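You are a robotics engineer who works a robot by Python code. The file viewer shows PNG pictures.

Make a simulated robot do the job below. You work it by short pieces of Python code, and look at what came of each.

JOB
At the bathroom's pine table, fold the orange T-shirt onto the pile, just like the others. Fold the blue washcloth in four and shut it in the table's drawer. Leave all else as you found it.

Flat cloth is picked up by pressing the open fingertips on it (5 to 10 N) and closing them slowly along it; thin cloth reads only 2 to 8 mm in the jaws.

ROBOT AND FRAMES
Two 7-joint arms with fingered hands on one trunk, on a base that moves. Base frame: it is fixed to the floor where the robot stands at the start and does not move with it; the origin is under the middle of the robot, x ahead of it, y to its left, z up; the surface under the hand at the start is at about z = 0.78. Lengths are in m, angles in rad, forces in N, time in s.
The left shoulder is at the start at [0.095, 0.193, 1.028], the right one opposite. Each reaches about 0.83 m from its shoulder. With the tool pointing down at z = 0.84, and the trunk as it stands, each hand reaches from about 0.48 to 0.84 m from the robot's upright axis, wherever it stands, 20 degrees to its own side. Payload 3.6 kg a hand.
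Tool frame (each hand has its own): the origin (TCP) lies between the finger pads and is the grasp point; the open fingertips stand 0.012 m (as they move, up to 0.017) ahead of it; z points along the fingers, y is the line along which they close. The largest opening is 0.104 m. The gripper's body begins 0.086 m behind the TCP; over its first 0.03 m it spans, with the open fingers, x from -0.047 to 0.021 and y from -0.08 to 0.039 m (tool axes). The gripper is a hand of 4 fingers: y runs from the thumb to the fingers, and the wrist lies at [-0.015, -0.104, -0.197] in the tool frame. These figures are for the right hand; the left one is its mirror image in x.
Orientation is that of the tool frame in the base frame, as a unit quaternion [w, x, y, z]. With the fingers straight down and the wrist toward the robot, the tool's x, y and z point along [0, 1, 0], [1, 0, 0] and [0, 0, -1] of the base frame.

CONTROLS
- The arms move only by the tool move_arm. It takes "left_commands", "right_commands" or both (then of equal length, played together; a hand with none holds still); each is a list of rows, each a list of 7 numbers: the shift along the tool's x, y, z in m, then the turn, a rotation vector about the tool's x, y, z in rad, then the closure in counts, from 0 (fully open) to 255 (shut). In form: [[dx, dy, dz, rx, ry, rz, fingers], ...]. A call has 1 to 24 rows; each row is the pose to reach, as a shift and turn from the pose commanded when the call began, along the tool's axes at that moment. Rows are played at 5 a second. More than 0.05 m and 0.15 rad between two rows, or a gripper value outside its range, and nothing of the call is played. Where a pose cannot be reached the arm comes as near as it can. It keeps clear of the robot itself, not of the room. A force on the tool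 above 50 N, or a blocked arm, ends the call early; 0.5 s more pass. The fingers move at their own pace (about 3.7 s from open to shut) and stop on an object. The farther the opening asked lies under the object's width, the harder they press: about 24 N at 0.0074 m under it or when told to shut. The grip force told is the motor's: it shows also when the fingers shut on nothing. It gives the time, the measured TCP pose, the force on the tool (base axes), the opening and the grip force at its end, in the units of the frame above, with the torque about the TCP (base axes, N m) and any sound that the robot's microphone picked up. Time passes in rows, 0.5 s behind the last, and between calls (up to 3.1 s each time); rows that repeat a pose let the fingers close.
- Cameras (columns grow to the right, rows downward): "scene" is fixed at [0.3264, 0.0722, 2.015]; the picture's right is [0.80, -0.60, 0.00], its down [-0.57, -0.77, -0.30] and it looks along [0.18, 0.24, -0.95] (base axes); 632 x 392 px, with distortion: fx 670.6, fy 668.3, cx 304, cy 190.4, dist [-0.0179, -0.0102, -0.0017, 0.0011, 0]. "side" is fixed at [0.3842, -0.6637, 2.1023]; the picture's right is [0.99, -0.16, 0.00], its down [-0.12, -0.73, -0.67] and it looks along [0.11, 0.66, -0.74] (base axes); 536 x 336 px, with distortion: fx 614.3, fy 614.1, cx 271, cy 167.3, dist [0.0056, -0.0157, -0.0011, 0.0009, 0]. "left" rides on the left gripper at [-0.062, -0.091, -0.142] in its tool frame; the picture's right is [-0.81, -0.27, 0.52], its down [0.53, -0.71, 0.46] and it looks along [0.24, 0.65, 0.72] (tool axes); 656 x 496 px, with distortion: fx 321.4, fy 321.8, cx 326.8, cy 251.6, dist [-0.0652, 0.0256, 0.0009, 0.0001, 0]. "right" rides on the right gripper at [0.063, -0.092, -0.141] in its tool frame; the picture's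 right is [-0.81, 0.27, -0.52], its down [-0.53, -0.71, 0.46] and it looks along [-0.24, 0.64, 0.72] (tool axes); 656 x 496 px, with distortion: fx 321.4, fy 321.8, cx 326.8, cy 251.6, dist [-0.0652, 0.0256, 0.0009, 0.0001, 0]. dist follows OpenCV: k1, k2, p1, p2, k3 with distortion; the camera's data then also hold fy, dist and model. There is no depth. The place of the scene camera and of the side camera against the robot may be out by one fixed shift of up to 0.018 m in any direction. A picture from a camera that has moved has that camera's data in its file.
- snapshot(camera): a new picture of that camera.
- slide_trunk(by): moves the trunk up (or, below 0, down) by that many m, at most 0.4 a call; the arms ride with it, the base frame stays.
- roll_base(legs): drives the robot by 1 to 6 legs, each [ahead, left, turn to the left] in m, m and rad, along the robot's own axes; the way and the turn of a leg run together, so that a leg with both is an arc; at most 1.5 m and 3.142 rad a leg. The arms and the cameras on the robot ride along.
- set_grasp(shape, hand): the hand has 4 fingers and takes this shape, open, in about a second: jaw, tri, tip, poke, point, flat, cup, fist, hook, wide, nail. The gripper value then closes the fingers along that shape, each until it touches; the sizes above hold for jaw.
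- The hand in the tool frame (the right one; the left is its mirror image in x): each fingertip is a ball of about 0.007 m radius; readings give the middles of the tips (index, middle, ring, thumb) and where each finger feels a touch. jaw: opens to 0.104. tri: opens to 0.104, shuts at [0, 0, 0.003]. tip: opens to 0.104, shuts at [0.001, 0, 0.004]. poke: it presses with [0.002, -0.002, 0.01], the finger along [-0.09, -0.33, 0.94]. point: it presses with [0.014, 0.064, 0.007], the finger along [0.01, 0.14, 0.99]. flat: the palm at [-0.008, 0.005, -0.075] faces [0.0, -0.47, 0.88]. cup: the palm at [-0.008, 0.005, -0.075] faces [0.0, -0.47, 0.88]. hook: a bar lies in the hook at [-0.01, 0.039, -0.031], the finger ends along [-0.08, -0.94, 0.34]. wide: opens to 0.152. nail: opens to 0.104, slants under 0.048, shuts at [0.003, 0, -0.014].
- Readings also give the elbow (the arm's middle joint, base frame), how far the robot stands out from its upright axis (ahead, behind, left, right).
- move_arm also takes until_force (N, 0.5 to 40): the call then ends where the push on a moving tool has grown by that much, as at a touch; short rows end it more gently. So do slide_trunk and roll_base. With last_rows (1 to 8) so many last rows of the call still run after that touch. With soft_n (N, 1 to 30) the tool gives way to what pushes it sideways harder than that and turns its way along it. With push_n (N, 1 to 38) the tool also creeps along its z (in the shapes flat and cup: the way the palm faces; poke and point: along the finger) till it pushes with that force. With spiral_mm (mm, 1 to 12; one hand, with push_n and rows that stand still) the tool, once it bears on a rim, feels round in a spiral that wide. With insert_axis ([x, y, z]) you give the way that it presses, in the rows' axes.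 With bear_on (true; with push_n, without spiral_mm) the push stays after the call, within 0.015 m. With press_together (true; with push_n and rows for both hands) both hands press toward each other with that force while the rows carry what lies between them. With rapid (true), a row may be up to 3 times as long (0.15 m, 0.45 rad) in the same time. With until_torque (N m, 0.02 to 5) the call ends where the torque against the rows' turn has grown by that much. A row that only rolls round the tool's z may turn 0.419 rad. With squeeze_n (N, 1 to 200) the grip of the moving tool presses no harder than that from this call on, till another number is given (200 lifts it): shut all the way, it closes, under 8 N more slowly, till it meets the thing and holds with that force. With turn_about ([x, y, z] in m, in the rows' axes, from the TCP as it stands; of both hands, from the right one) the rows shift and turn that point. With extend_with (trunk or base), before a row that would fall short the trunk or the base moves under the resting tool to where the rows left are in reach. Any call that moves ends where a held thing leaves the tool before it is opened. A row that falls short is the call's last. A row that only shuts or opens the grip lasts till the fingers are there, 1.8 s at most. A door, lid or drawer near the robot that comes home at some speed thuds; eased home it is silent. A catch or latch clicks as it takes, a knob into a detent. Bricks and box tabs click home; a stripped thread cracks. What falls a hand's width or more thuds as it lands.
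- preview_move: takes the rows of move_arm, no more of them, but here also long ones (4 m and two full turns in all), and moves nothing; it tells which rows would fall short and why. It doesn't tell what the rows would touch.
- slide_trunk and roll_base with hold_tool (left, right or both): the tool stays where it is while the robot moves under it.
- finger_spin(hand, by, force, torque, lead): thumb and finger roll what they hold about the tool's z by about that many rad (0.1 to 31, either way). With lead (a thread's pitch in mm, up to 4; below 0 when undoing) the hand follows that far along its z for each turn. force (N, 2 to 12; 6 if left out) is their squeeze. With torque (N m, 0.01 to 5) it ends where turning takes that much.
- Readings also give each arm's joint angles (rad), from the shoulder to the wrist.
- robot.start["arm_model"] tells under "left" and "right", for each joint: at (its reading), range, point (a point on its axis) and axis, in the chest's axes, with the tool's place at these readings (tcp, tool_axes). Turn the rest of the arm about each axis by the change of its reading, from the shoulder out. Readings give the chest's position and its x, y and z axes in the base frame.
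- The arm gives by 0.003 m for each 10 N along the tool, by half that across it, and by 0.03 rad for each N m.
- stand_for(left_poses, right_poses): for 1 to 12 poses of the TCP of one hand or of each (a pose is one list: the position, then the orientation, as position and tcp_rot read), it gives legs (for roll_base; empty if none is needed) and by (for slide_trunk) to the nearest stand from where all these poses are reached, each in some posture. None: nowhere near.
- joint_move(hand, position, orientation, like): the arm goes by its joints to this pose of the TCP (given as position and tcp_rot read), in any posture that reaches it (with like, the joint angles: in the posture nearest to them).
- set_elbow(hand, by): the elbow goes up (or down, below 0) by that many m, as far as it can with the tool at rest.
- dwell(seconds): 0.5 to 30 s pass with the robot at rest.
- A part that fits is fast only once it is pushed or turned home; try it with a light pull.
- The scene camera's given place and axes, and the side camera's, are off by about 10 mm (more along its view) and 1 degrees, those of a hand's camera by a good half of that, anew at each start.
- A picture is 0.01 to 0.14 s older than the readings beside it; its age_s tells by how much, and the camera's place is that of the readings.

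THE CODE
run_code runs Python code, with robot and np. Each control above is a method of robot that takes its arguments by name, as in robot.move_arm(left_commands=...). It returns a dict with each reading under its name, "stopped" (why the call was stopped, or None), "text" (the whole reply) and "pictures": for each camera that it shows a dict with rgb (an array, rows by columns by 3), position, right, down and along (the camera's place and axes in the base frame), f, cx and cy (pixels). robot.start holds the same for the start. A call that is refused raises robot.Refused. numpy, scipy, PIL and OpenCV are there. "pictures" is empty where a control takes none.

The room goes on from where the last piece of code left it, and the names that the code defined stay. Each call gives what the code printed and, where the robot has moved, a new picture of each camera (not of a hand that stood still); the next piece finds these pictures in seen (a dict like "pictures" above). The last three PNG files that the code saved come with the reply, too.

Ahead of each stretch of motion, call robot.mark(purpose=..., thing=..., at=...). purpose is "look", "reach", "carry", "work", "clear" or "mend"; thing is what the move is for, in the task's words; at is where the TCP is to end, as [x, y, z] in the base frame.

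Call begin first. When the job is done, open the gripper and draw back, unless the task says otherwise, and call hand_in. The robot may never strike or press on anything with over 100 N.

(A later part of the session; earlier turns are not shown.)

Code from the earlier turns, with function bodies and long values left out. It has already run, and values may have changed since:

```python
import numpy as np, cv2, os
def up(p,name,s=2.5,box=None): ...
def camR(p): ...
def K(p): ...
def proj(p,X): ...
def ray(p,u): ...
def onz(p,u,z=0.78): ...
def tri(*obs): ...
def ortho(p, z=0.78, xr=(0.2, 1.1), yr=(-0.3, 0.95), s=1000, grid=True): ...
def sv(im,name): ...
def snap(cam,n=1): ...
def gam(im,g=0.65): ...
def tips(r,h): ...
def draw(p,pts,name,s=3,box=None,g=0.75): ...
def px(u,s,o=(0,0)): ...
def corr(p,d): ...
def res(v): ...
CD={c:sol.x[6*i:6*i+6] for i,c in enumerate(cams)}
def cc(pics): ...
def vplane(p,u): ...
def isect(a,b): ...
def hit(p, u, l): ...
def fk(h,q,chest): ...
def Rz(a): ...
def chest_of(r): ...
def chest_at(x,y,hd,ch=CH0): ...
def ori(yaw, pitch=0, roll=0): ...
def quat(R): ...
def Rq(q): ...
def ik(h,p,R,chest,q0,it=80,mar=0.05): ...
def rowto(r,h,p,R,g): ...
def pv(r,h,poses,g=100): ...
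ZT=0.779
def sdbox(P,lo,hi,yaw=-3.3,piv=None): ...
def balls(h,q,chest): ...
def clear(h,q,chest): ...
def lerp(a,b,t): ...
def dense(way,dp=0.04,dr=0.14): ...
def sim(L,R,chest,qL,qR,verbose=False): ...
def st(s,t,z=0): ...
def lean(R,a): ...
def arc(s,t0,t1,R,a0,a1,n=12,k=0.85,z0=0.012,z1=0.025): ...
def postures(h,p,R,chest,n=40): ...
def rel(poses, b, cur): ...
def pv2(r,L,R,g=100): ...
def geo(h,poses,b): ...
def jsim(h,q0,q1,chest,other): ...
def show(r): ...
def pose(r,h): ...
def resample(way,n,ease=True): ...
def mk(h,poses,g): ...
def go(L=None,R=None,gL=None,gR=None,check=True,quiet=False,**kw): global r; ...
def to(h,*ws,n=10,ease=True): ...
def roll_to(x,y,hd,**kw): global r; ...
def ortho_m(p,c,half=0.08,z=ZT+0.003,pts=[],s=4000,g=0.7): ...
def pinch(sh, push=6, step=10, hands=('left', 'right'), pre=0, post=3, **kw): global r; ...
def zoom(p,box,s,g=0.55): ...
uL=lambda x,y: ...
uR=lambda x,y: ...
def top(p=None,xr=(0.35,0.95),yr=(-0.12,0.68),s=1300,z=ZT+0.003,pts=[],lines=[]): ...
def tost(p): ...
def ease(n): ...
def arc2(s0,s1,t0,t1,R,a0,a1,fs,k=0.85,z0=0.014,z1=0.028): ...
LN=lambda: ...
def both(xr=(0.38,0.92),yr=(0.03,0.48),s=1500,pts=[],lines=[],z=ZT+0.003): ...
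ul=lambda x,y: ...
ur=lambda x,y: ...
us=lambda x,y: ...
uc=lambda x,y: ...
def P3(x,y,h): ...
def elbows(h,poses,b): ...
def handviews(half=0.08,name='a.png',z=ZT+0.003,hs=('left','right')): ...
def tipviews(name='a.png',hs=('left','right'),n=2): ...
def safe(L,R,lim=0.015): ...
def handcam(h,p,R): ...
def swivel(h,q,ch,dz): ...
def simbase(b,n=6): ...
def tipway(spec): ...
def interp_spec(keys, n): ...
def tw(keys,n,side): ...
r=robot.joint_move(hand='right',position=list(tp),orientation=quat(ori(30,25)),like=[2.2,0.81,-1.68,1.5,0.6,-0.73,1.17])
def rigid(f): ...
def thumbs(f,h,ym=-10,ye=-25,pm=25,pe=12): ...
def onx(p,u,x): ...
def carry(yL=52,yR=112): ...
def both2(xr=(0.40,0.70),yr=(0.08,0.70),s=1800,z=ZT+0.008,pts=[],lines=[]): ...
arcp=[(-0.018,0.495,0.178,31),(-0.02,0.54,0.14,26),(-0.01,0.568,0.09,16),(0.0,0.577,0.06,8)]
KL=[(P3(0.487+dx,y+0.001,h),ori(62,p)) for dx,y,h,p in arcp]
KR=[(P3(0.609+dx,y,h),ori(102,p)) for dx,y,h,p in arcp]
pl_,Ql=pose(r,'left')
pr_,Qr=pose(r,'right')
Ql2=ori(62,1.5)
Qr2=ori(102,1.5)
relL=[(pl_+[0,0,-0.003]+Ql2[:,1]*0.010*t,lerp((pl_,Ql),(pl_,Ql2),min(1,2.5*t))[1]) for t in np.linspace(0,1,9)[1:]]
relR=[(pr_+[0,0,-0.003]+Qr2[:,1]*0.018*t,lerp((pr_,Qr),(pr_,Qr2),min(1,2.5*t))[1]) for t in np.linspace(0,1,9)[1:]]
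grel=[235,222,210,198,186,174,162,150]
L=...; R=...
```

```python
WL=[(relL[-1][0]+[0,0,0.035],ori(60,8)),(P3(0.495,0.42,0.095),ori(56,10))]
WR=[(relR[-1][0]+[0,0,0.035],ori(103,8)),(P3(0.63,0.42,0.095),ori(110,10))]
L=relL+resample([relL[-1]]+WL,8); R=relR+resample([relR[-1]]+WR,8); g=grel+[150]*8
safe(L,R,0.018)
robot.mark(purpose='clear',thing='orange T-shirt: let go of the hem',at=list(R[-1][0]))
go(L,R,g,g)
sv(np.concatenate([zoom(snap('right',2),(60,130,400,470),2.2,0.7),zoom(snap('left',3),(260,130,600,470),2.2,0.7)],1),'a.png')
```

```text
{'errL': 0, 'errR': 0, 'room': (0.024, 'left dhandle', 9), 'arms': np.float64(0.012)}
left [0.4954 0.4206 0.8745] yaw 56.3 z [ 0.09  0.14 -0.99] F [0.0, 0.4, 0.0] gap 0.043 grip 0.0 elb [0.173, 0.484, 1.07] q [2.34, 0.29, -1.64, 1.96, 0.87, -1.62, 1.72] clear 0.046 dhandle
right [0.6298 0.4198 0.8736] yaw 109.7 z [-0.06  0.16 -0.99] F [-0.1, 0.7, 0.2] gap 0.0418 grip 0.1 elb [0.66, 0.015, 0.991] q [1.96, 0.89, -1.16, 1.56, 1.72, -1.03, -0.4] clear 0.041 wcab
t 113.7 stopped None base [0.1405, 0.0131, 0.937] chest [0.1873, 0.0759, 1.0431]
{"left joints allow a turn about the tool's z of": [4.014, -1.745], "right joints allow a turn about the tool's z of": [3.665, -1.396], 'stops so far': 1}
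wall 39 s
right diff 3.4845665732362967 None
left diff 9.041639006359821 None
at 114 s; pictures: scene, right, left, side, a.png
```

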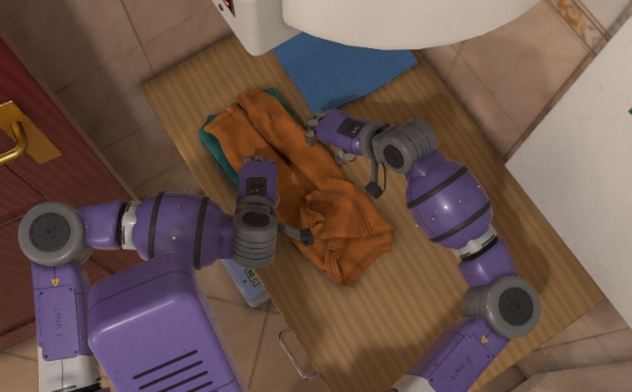

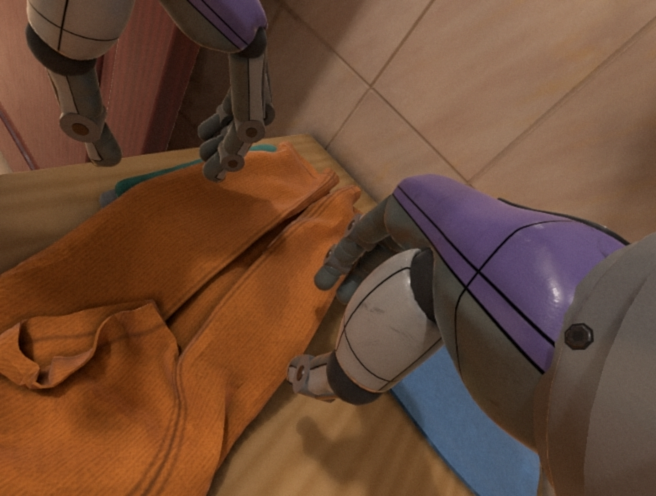

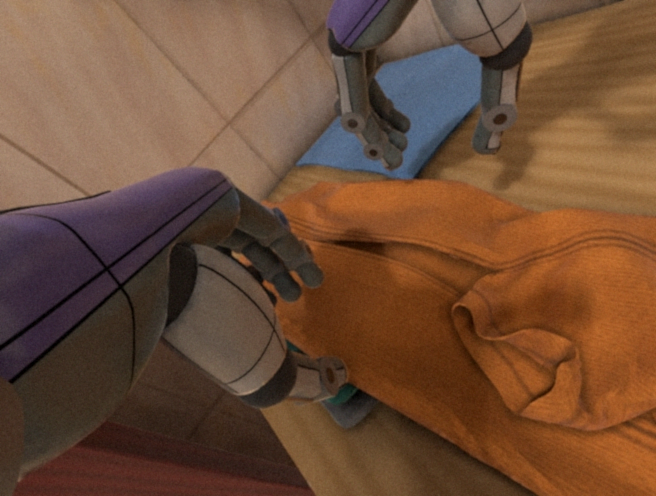

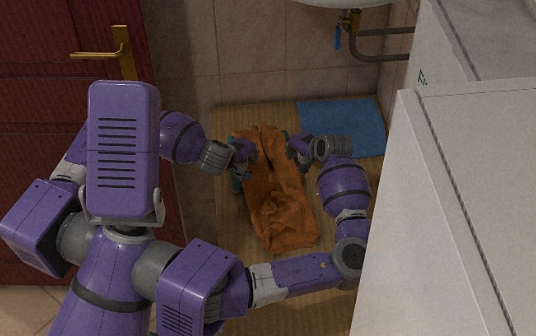

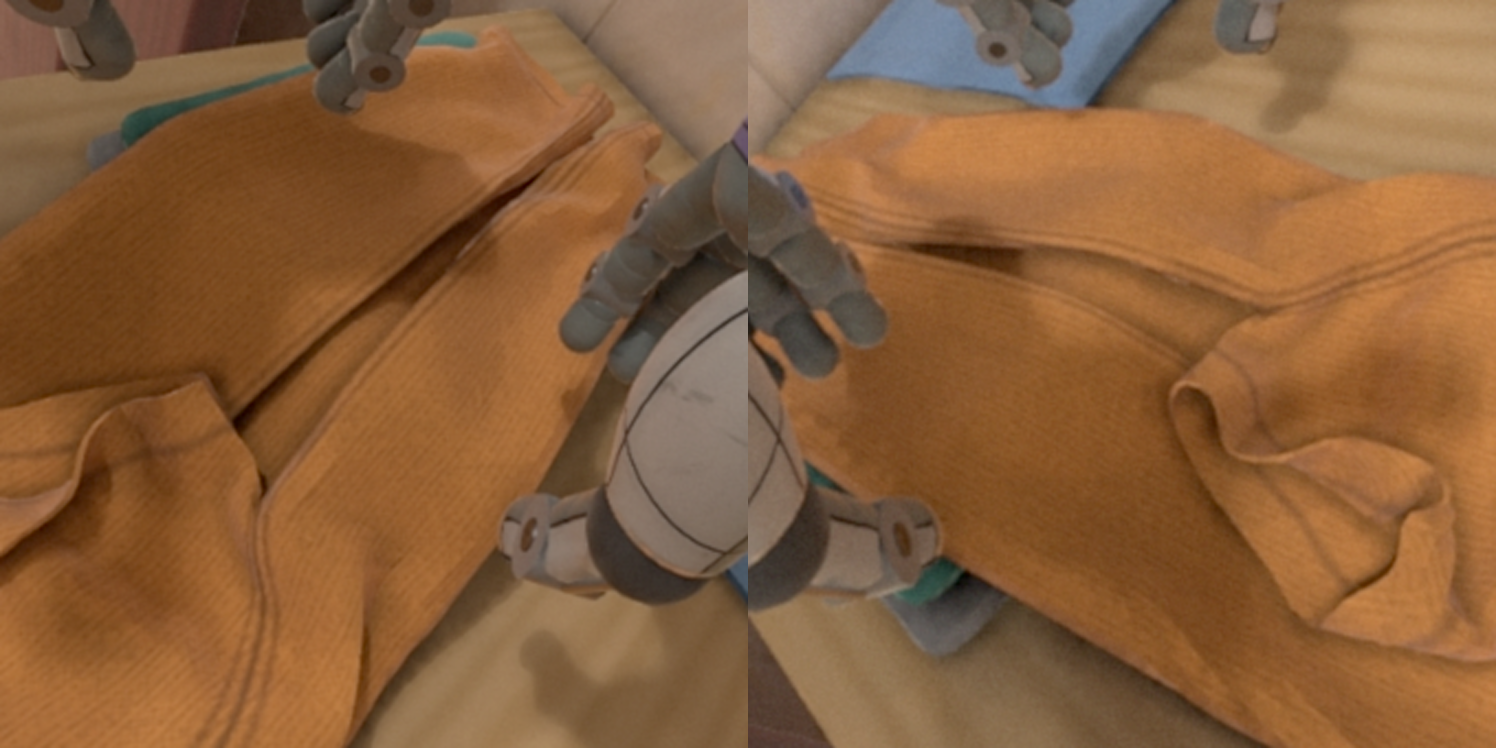

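```python
psc=corr(snap('scene',2),CD['scene']); psd=corr(snap('side',4),CD['side'])
a=np.concatenate([ortho_m(psc,(0.55,0.54),0.13,ZT+0.04,s=2600),ortho_m(psc,(0.57,0.29),0.13,ZT+0.008,s=2600)],1)
sv(a,'a.png')
```

```text
scene diff 0.8392534228881426 None
side diff 2.99993521973466 None
at 114 s; pictures: a.png
```

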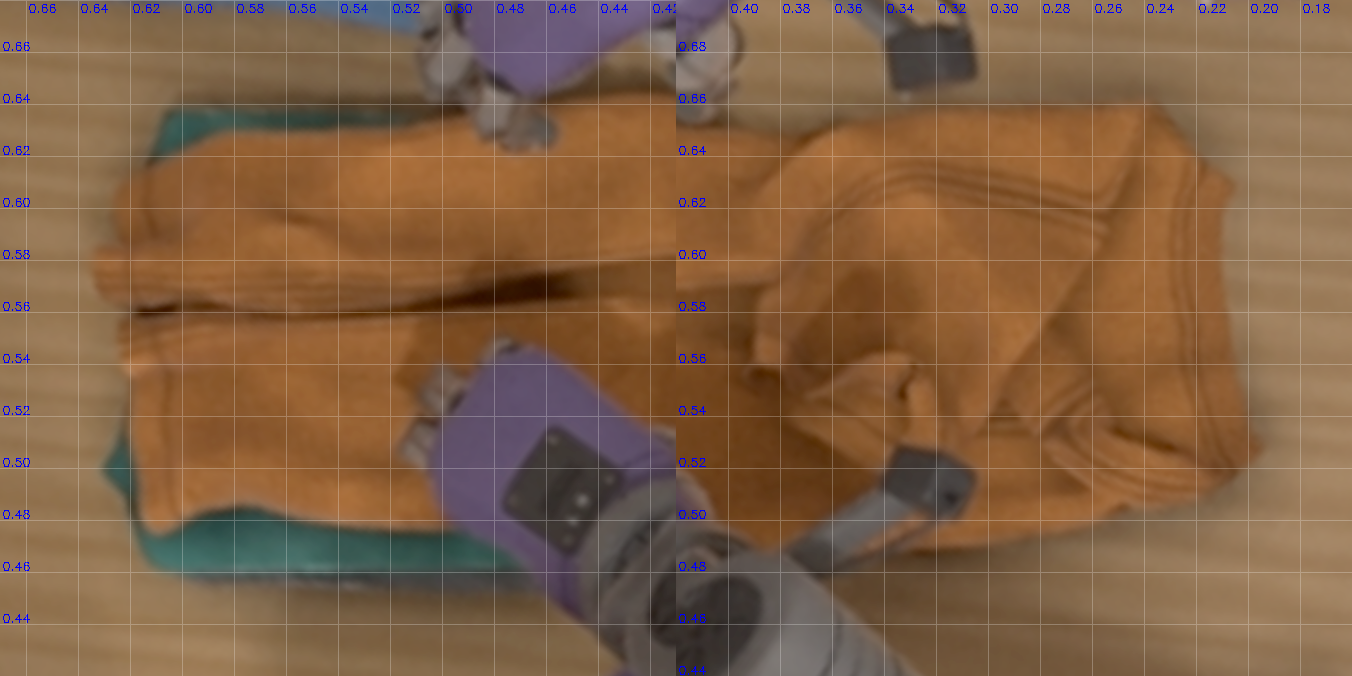

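```python
L=to('left',(P3(0.51,0.30,0.075),ori(58,7)),(P3(0.52,0.2175,0.045),ori(58,4.5)),n=10); R=to('right',(P3(0.637,0.31,0.07),ori(115,8)),(P3(0.64,0.237,0.045),ori(120,4.5)),n=10)
safe(L,R,0.018)
robot.mark(purpose='reach',thing='orange T-shirt, shoulders',at=list(P3(0.64,0.237,0.016)))
go(L,R,150,150)
handviews(0.07,z=ZT+0.006)
```

```text
{'errL': 0, 'errR': 0, 'room': (0.029, 'right wcab', 5), 'arms': np.float64(0.06)}
left [0.5191 0.217  0.8233] yaw 57.9 z [ 0.04  0.07 -1.  ] F [-0.2, -0.2, 0.0] gap 0.043 grip 0.0 elb [0.303, 0.375, 1.041] q [2.26, -0.26, -1.65, 1.84, 0.98, -1.87, 2.11] clear 0.093 table
right [0.6402 0.2377 0.8242] yaw 120.0 z [-0.04  0.07 -1.  ] F [-0.1, 0.6, 0.1] gap 0.0418 grip 0.0 elb [0.643, -0.139, 1.003] q [1.72, 1.38, -1.07, 1.9, 1.99, -1.06, -0.79] clear 0.031 wcab
t 116.1 stopped None base [0.1405, 0.013, 0.937] chest [0.1876, 0.0761, 1.0411]
{"left joints allow a turn about the tool's z of": [3.316, -0.175], "right joints allow a turn about the tool's z of": [3.142, -2.618], 'stops so far': 1}
wall 5 s
at 116 s; pictures: scene, right, left, side, a.png
```

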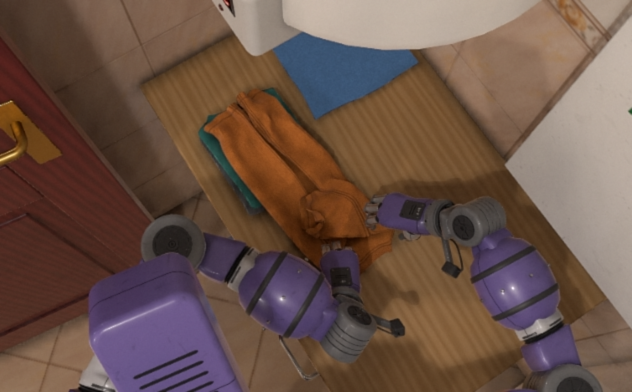

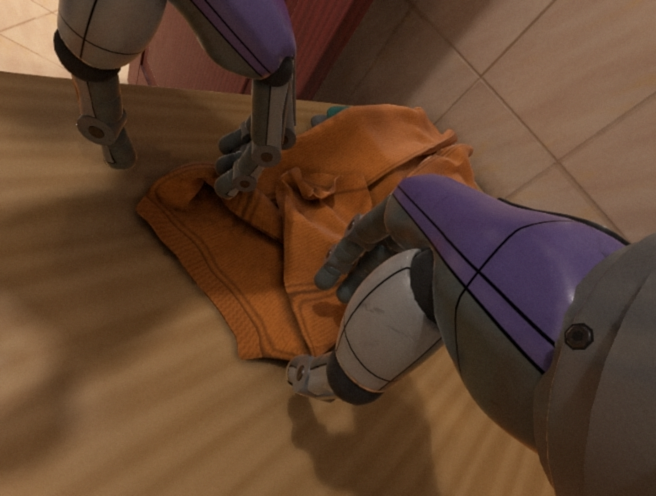

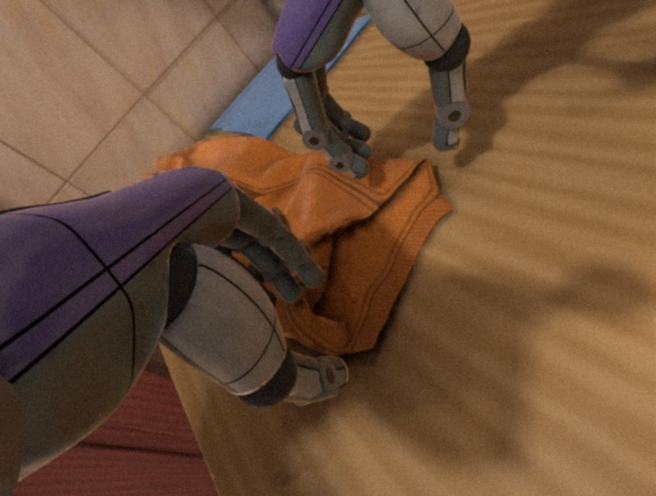

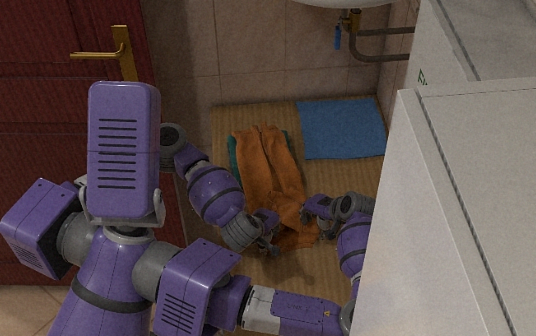

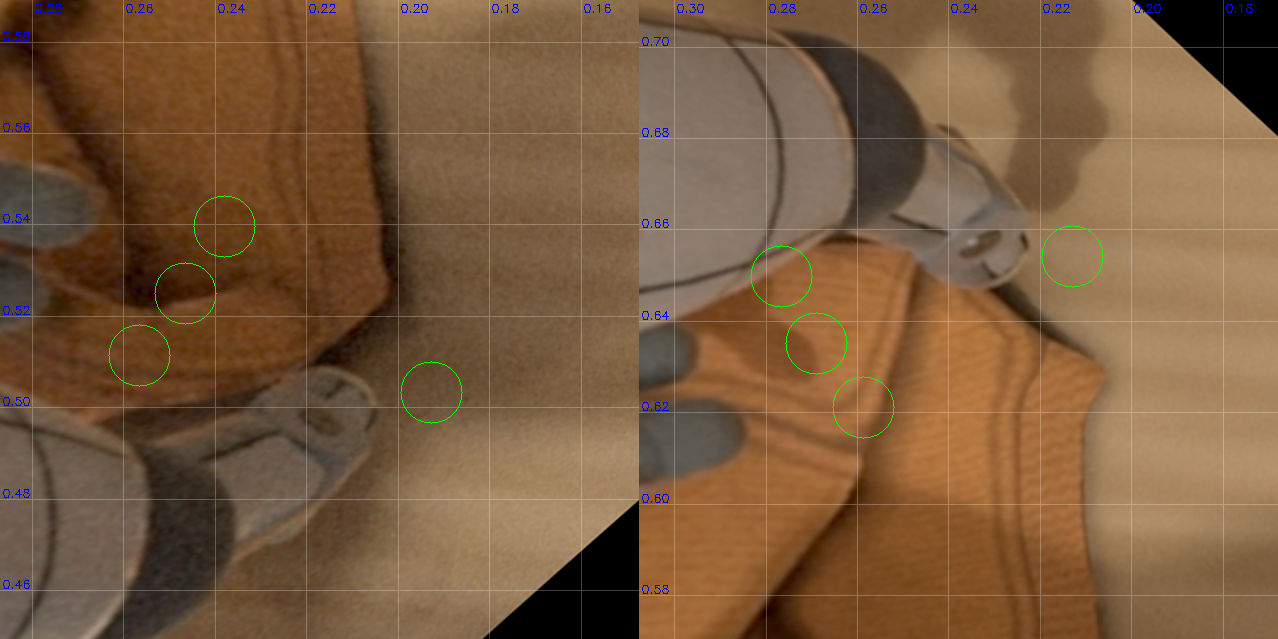

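```python
L=to('left',(P3(0.5215,0.2225,0.0205),ori(58,4.5)),n=4); R=to('right',(P3(0.6395,0.2415,0.0215),ori(120,5.5)),n=4)
go(L,R,150,150,quiet=True); print(r['left_force'],r['right_force'],r['left_ft_torque'],r['right_ft_torque'])
go([pose(r,'left')]*4,[pose(r,'right')]*4,push_n=6,check=False,quiet=True)
print(r['left_position'],r['right_position'],r['left_force'],r['right_force'],r['left_ft_torque'],r['right_ft_torque'])
robot.mark(purpose='work',thing='orange T-shirt: pinch the shoulders',at=list(P3(0.635,0.25,0.016)))
pinch({'left':0.55,'right':0.55},step=11,post=2,squeeze_n=16)
tipviews()
```

```text
[-0.3, 0.5, -0.1] [-0.2, 0.2, -0.1] [-0.03, -0.07, -0.05] [-0.01, -0.01, -0.01]
[0.5214, 0.2228, 0.7947] [0.6392, 0.242, 0.7945] [0.2, 0.6, 3.0] [0.4, -0.3, 8.0] [-0.04, 0.05, -0.01] [-0.29, -0.11, 0.02]
left [0.528  0.2322 0.7927] yaw 57.9 z [ 0.05  0.07 -1.  ] F [0.2, 0.1, 6.8] gap 0.0098 grip 16.1 elb [0.298, 0.382, 1.018] q [2.18, -0.24, -1.71, 1.81, 0.89, -1.82, 2.08] clear 0.062 table
right [0.6342 0.2521 0.793 ] yaw 120.0 z [-0.04  0.09 -0.99] F [0.7, 0.3, 6.7] gap 0.0106 grip 15.3 elb [0.645, -0.13, 0.991] q [1.65, 1.34, -1.09, 1.88, 1.95, -0.97, -0.82] clear 0.041 tall
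t 121.5 stopped None base [0.1405, 0.013, 0.937] chest [0.1869, 0.0755, 1.0417]
{'left_mean force': [-0.07, 0.13, 6.26], 'right_mean force': [0.64, -0.18, 6.26], "left joints allow a turn about the tool's z of": [3.316, -0.349], "right joints allow a turn about the tool's z of": [3.142, -2.618], 'stops so far': 1}
wall 97
[[-0.0069, 0.0114, 0.0037], [0.011, 0.0089, 0.0018], [0.0287, 0.0077, -0.0001], [-0.001, -0.0035, 0.0]]
[[0.0051, 0.0099, 0.0036], [-0.0094, 0.0116, 0.0026], [-0.0265, 0.0069, -0.0005], [0.002, -0.0048, -0.0003]]
left diff 3.2818974560713348 None
right diff 2.402217741935484 None
at 122 s; pictures: scene, right, left, side, a.png
```

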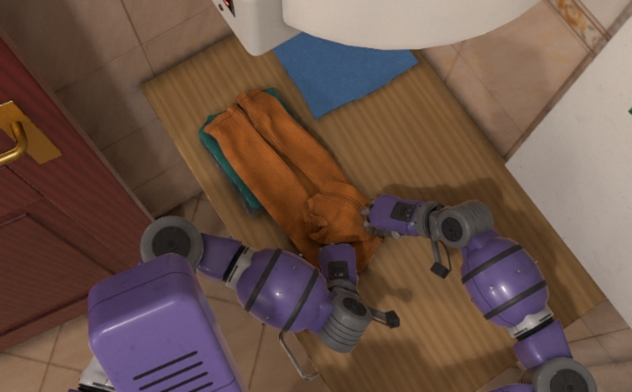

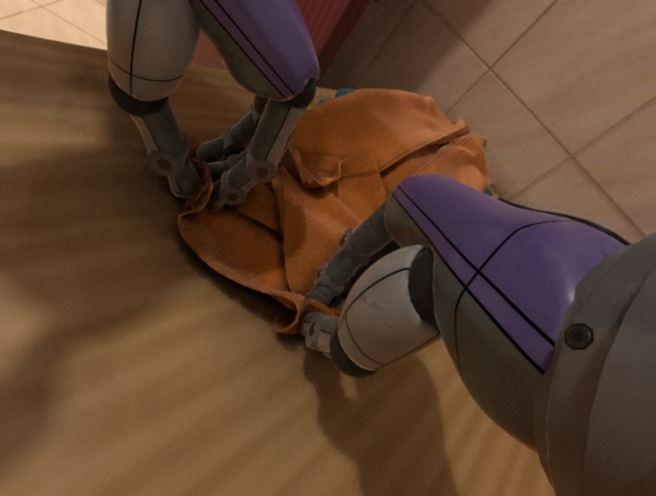

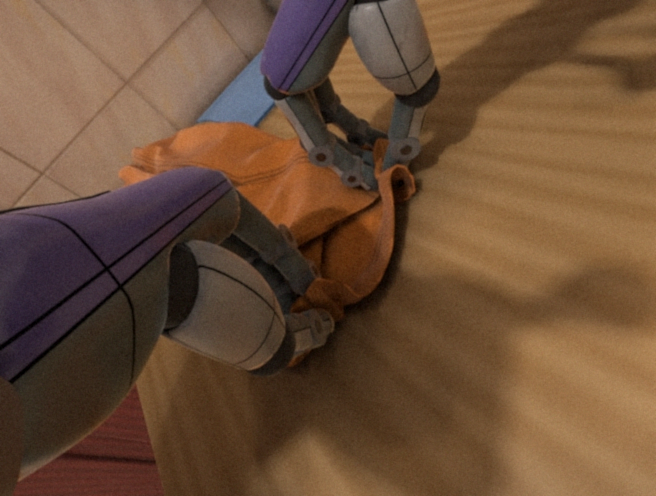

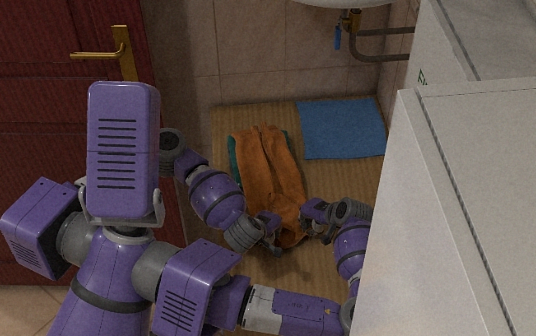

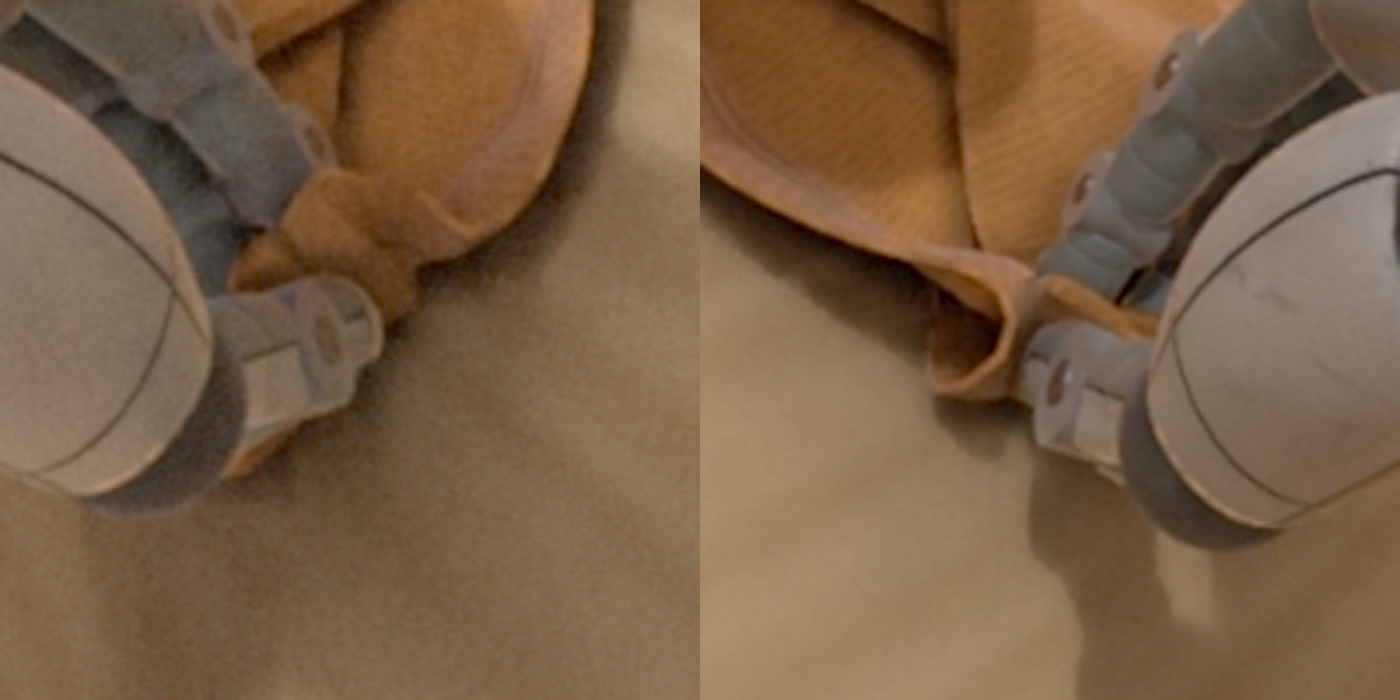

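```python
KL=[(P3(0.524,0.245,0.04),ori(58,7)),(P3(0.513,0.31,0.115),ori(59,16)),(P3(0.501,0.385,0.17),ori(60,24)),(P3(0.497,0.44,0.18),ori(62,25))]
KR=[(P3(0.633,0.262,0.04),ori(119,8)),(P3(0.627,0.318,0.112),ori(113,17)),(P3(0.617,0.385,0.163),ori(108,24)),(P3(0.613,0.437,0.172),ori(105,25))]
L=to('left',*KL,n=14); R=to('right',*KR,n=14)
safe(L,R,0.02)
robot.mark(purpose='work',thing='orange T-shirt: fold the upper half over onto the pile',at=list(P3(0.611,0.578,0.075)))
go(L,R)
```

```text
{'errL': 0, 'errR': 0, 'room': (0.024, 'right wcab', 6), 'arms': np.float64(0.054)}
left [0.4978 0.4409 0.9569] yaw 62.0 z [ 0.19  0.37 -0.91] F [-0.4, 0.8, -0.4] gap 0.0071 grip 15.4 elb [0.174, 0.464, 1.141] q [2.59, 0.24, -1.73, 1.99, 0.86, -1.7, 1.87] clear 0.047 dhandle
right [0.6127 0.4372 0.9476] yaw 105.0 z [-0.11  0.4  -0.91] F [-0.3, 0.7, 0.1] gap 0.0046 grip 16.3 elb [0.663, -0.005, 0.994] q [1.96, 0.95, -1.06, 1.7, 1.7, -0.84, -0.25] clear 0.040 wcab
t 125.1 stopped None base [0.1405, 0.013, 0.937] chest [0.1874, 0.0761, 1.0412]
{"left joints allow a turn about the tool's z of": [4.363, -1.396], "right joints allow a turn about the tool's z of": [3.142, -2.443], 'stops so far': 1}
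wall 58 s
at 125 s; pictures: scene, right, left, side
```

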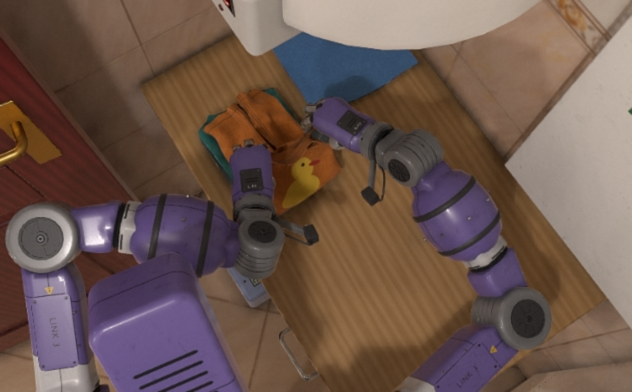

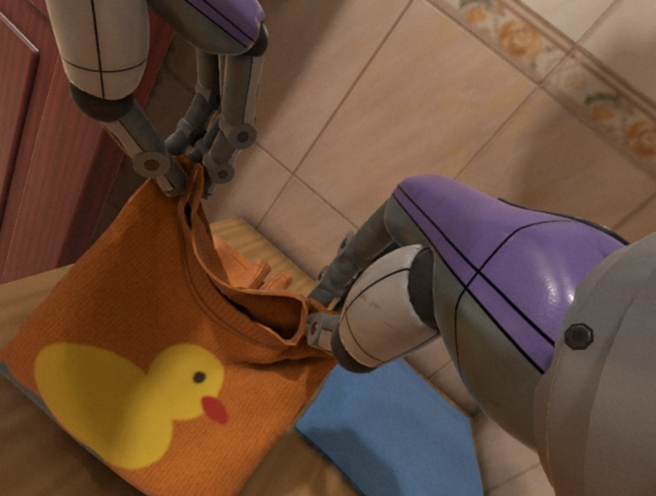

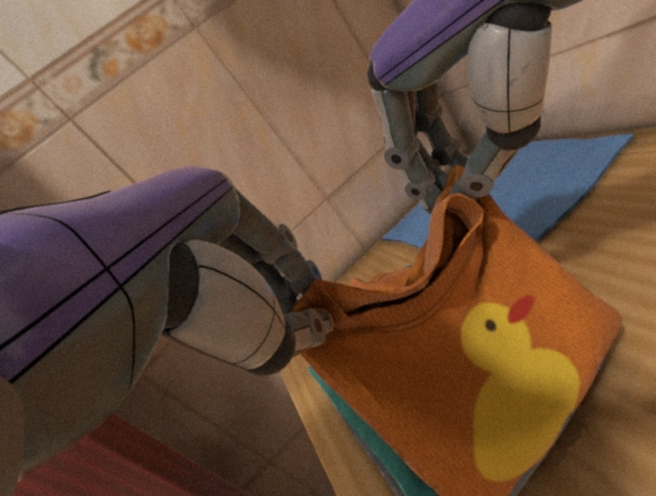

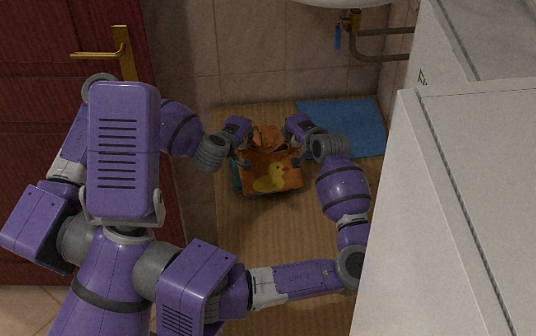

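```python
arcp=[(0.49,0.158,22),(0.535,0.125,15),(0.567,0.095,8),(0.578,0.082,5)]
KL=[(P3(0.495,y+0.005,h+0.003),ori(64,p+2)) for y,h,p in arcp]; KR=[(P3(0.613,y-0.003,h-0.002),ori(102,p)) for y,h,p in arcp]
L=to('left',*KL,n=11); R=to('right',*KR,n=11)
w,ql,qr=sim(L,R,chest_of(r),r['left_joint angles'],r['right_joint angles']); print(w,fk('left',ql,chest_of(r))[2][3])
safe(L,R,0.022); go(L,R)
def pileview(name='a.png',h=0.06):
    psc=corr(snap('scene',2),CD['scene']); psd=corr(snap('side',3),CD['side'])
    sv(np.concatenate([ortho_m(psc,(0.55,0.53),0.15,ZT+h,s=2300,g=0.8),ortho_m(psd,(0.55,0.53),0.15,ZT+h,s=2300,g=0.6)],1),name)
pileview()
```

```text
{'errL': 0, 'errR': 0, 'room': (np.float64(0.015), 'left dhandle', 9), 'arms': np.float64(0.019)} [0.1389 0.4961 1.0817]
{'errL': 0, 'errR': 0, 'room': (0.015, 'left dhandle', 9), 'arms': np.float64(0.019)}
Traceback (most recent call last):
  File "code72", line 6, in <module>
    safe(L,R,0.022); go(L,R)
    ~~~~^^^^^^^^^^^
  File "code40", line 4, in safe
    if w['room'][0]<lim or w['arms']<0.01: raise RuntimeError('too close')
                                           ^^^^^^^^^^^^^^^^^^^^^^^^^^^^^^^
RuntimeError: too close
at 125 s; pictures: none, as the robot has not moved
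```

```python
r=robot.set_elbow(hand='left',by=-0.07); show(r)
L=to('left',*KL,n=11); R=to('right',*KR,n=11)
safe(L,R,0.022); go(L,R)
def pileview(name='a.png',h=0.06):
    psc=corr(snap('scene',2),CD['scene']); psd=corr(snap('side',3),CD['side'])
    sv(np.concatenate([ortho_m(psc,(0.55,0.53),0.15,ZT+h,s=2300,g=0.8),ortho_m(psd,(0.55,0.53),0.15,ZT+h,s=2300,g=0.6)],1),name)
pileview()
```

```text
left [0.4975 0.4406 0.9571] yaw 62.0 z [ 0.2   0.37 -0.91] F [0.3, 0.0, -0.3] gap 0.0071 grip 15.6 elb [0.181, 0.479, 1.082] q [2.39, 0.26, -1.52, 1.99, 0.71, -1.86, 1.71] clear 0.044 dhandle
right [0.6125 0.4367 0.9482] yaw 105.1 z [-0.11  0.4  -0.91] F [-0.2, 0.7, 0.5] gap 0.0046 grip 16.0 elb [0.664, -0.004, 0.992] q [1.97, 0.95, -1.05, 1.71, 1.7, -0.85, -0.24] clear 0.040 wcab
t 126.4 stopped None base [0.1405, 0.013, 0.937] chest [0.1879, 0.0767, 1.0369]
{'stops so far': 1}
{'errL': 0, 'errR': 0, 'room': (0.039, 'left dhandle', 8), 'arms': np.float64(0.019)}
left [0.4949 0.5833 0.8639] yaw 63.8 z [ 0.05  0.11 -0.99] F [0.3, 0.2, -0.2] gap 0.0068 grip 15.9 elb [0.138, 0.502, 1.034] q [2.24, 0.42, -1.54, 1.55, 0.85, -1.42, 1.35] clear 0.040 dhandle
right [0.6127 0.5761 0.8588] yaw 101.7 z [-0.02  0.09 -1.  ] F [-0.1, 0.6, 0.3] gap 0.0044 grip 15.8 elb [0.59, 0.18, 1.003] q [2.11, 0.31, -1.22, 0.87, 1.54, -1.05, -0.37] clear 0.098 heater
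t 129.2 stopped None base [0.1405, 0.013, 0.937] chest [0.188, 0.0769, 1.0364]
{"left joints allow a turn about the tool's z of": [1.92, -1.396], "right joints allow a turn about the tool's z of": [1.222, -0.349], 'stops so far': 1}
wall 58 s
scene diff 0.9555899100146388 None
side diff 3.017377768893627 None
at 129 s; pictures: scene, right, left, side, a.png
```

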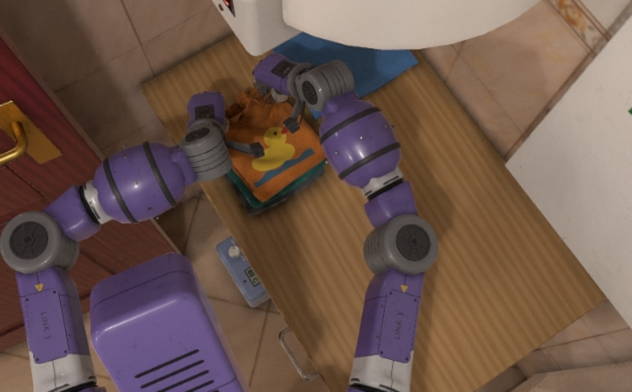

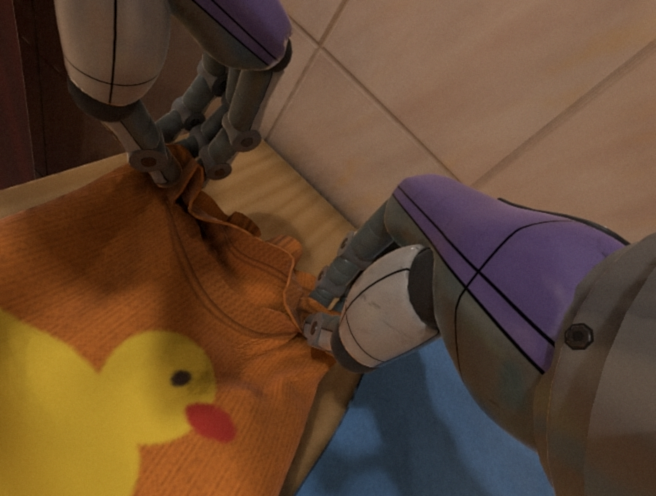

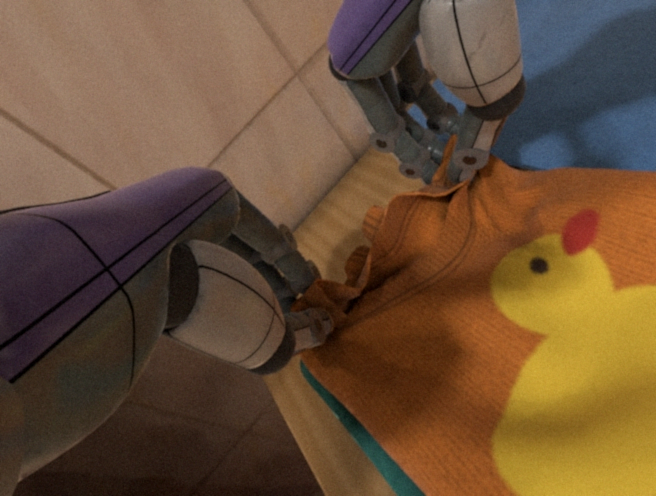

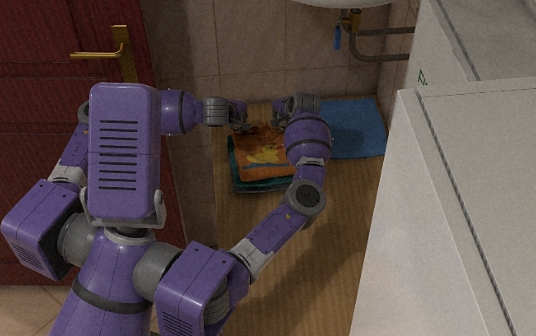

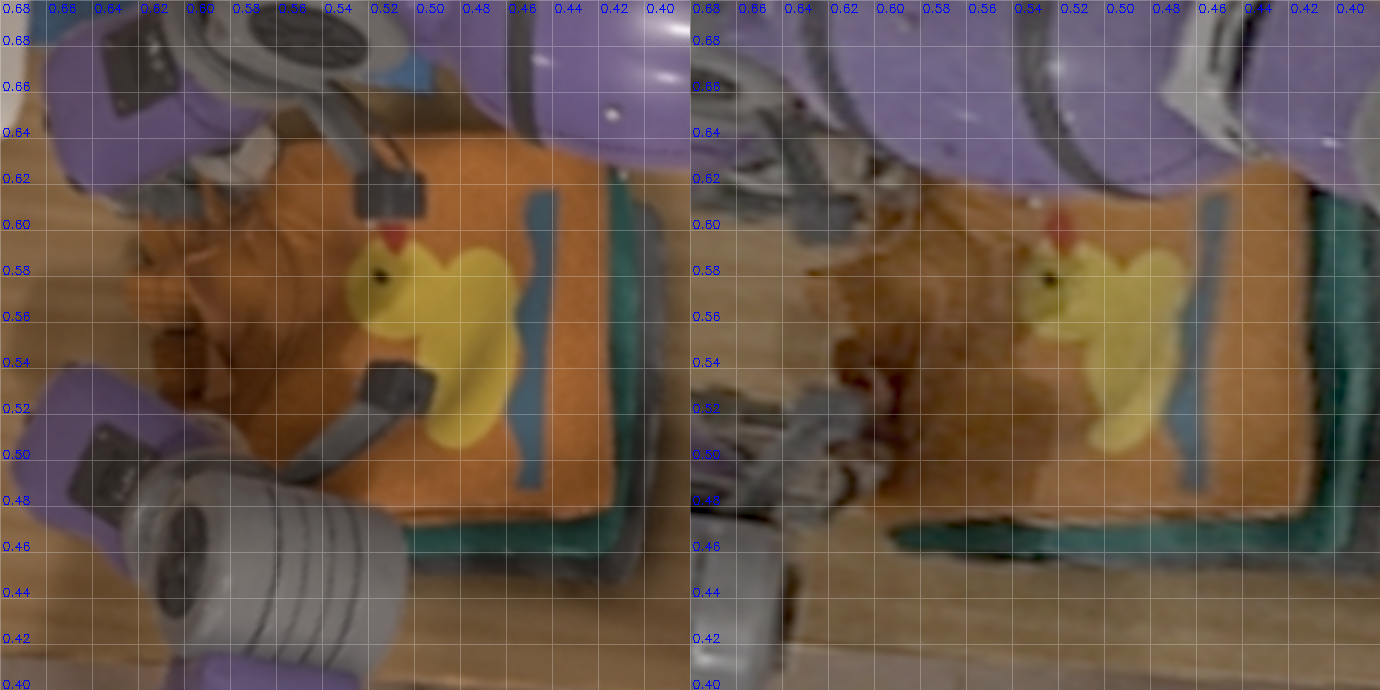

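```python
tl=r['left_position']+Rq(r['left_tcp_rot'])@[0,-0.0075,0.003]; tr=r['right_position']+Rq(r['right_tcp_rot'])@[0,-0.0075,0.003]; print(tl,tr)
L,gL=tw([(0,tl[0],tl[1],tl[2]-ZT,64,7,0,255),(3,tl[0],tl[1]+0.014,0.074,66,9,0,255),(4,tl[0],tl[1]+0.014,0.073,66,11,0,232),(8,tl[0],tl[1]+0.016,0.068,68,20,0,175),(13,tl[0]-0.003,0.632,0.064,70,26,0,175),(16,tl[0]-0.003,0.628,0.105,68,26,0,175)],16,-1)
R,gR=tw([(0,tr[0],tr[1],tr[2]-ZT,102,5,0,255),(3,tr[0],tr[1]+0.014,0.072,100,9,0,255),(4,tr[0],tr[1]+0.014,0.071,100,11,0,232),(8,tr[0],tr[1]+0.016,0.067,100,20,0,175),(13,tr[0]+0.004,0.626,0.063,100,26,0,175),(16,tr[0]+0.004,0.62,0.105,100,26,0,175)],16,-1)
safe(L,R,0.02)
robot.mark(purpose='clear',thing='orange T-shirt: let go and smooth the shoulders',at=list(R[-1][0]))
go(L,R,gL,gR)
```

```text
[0.4918 0.577  0.86  ] [0.6142 0.5691 0.8551]
{'errL': 0, 'errR': 0, 'room': (0.04, 'left door', 13), 'arms': np.float64(0.014)}
left [0.4959 0.6458 0.8973] yaw 68.0 z [ 0.16  0.41 -0.9 ] F [-0.2, 0.5, -0.3] gap 0.0334 grip 0.0 elb [0.126, 0.505, 1.038] q [2.26, 0.45, -1.63, 1.57, 0.51, -1.37, 1.51] clear 0.041 dhandle
right [0.6145 0.6387 0.8977] yaw 100.5 z [-0.08  0.43 -0.9 ] F [0.1, 0.8, -0.4] gap 0.0328 grip 0.0 elb [0.578, 0.19, 0.988] q [2.04, 0.26, -1.06, 0.77, 1.63, -0.76, -0.57] clear 0.114 heater
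t 133.1 stopped None base [0.1405, 0.013, 0.937] chest [0.1878, 0.0767, 1.0377]
{"left joints allow a turn about the tool's z of": [2.269, -1.571], "right joints allow a turn about the tool's z of": [0.0, -0.175], 'stops so far': 1}
wall 57 s
at 133 s; pictures: scene, right, left, side
```

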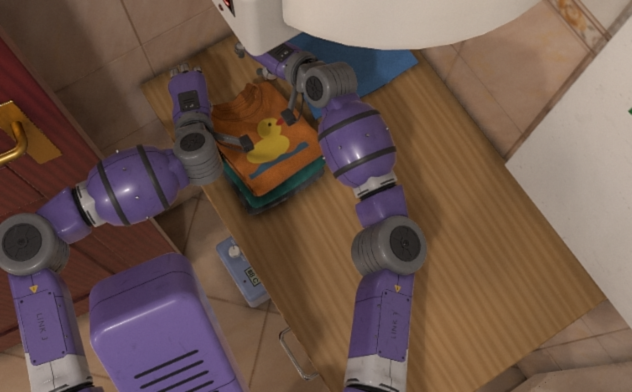

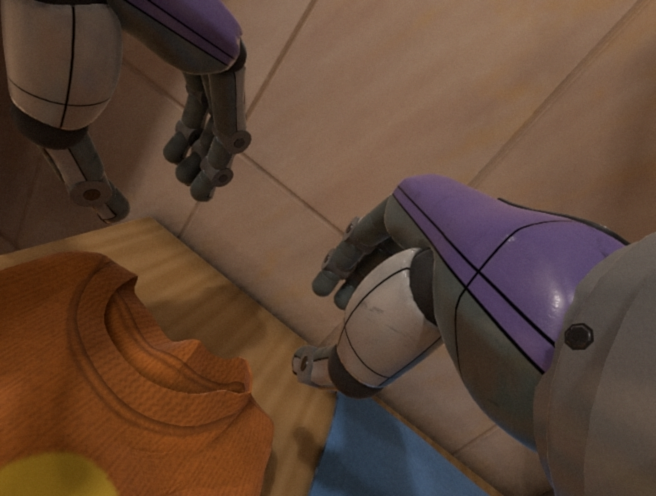

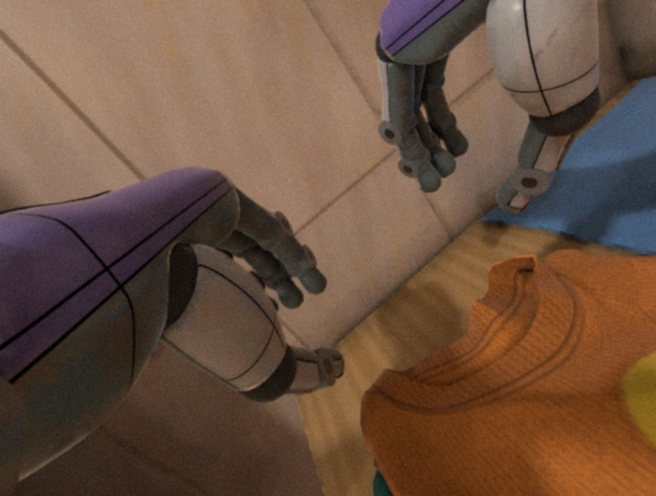

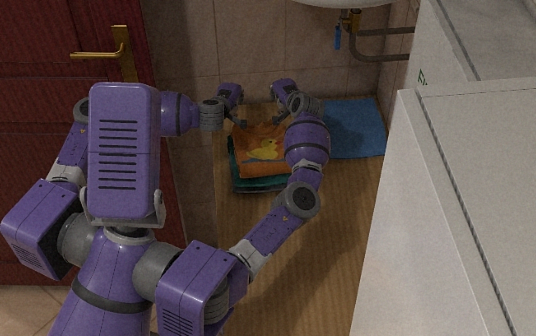

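```python
L=to('left',(P3(0.45,0.57,0.135),ori(62,20)),(P3(0.40,0.49,0.125),ori(52,15)),n=10); R=to('right',(P3(0.60,0.50,0.135),ori(88,18)),(P3(0.56,0.36,0.115),ori(68,8)),n=10)
safe(L,R,0.02)
def simride(stands,qL,qR,n=8):
    c=r['robot x, y, heading']; c=np.array([c[0],c[1],np.degrees(c[2])]); out=[]
    for b in stands:
        for t in np.linspace(0,1,n+1)[1:]:
            ch=chest_at(*(c+(np.array(b)-c)*t)); out.append(min([(round(float(d),3),h+' '+k) for h,q in(('left',qL),('right',qR)) for d,k,_ in[clear(h,q,ch)]]))
        c=np.array(b,float)
    return min(out)
robot.mark(purpose='clear',thing='draw back from the pile',at=list(R[-1][0]))
go(L,R,150,150)
print(simride([(0.06,0.03,8)],r['left_joint angles'],r['right_joint angles']),simride([(0.05,0.04,48),(0.06,0.03,8)],r['left_joint angles'],r['right_joint angles']))
pileview()
```

```text
{'errL': 0, 'errR': 0, 'room': (0.033, 'left dhandle', 4), 'arms': np.float64(0.031)}
left [0.4005 0.4898 0.9038] yaw 52.2 z [ 0.16  0.21 -0.97] F [0.5, 0.3, 0.1] gap 0.0421 grip 0.0 elb [0.041, 0.516, 1.051] q [2.31, 0.73, -1.52, 2.25, 0.8, -1.55, 1.49] clear 0.050 dhandle
right [0.5589 0.3609 0.8925] yaw 67.7 z [ 0.05  0.13 -0.99] F [-0.1, 0.7, -0.1] gap 0.0428 grip 0.0 elb [0.666, -0.011, 1.011] q [2.09, 0.98, -1.26, 2.25, 0.99, -1.35, 1.02] clear 0.064 wcab
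t 135.6 stopped None base [0.1405, 0.013, 0.937] chest [0.1881, 0.0769, 1.0368]
{"left joints allow a turn about the tool's z of": [4.189, -1.571], "right joints allow a turn about the tool's z of": [2.443, -3.84], 'stops so far': 1}
wall 15 s
(-0.036, 'right tall') (-0.0, 'right thandle')
scene diff 0.8438643653663997 None
side diff 3.0010161247334755 None
at 136 s; pictures: scene, right, left, side, a.png
```

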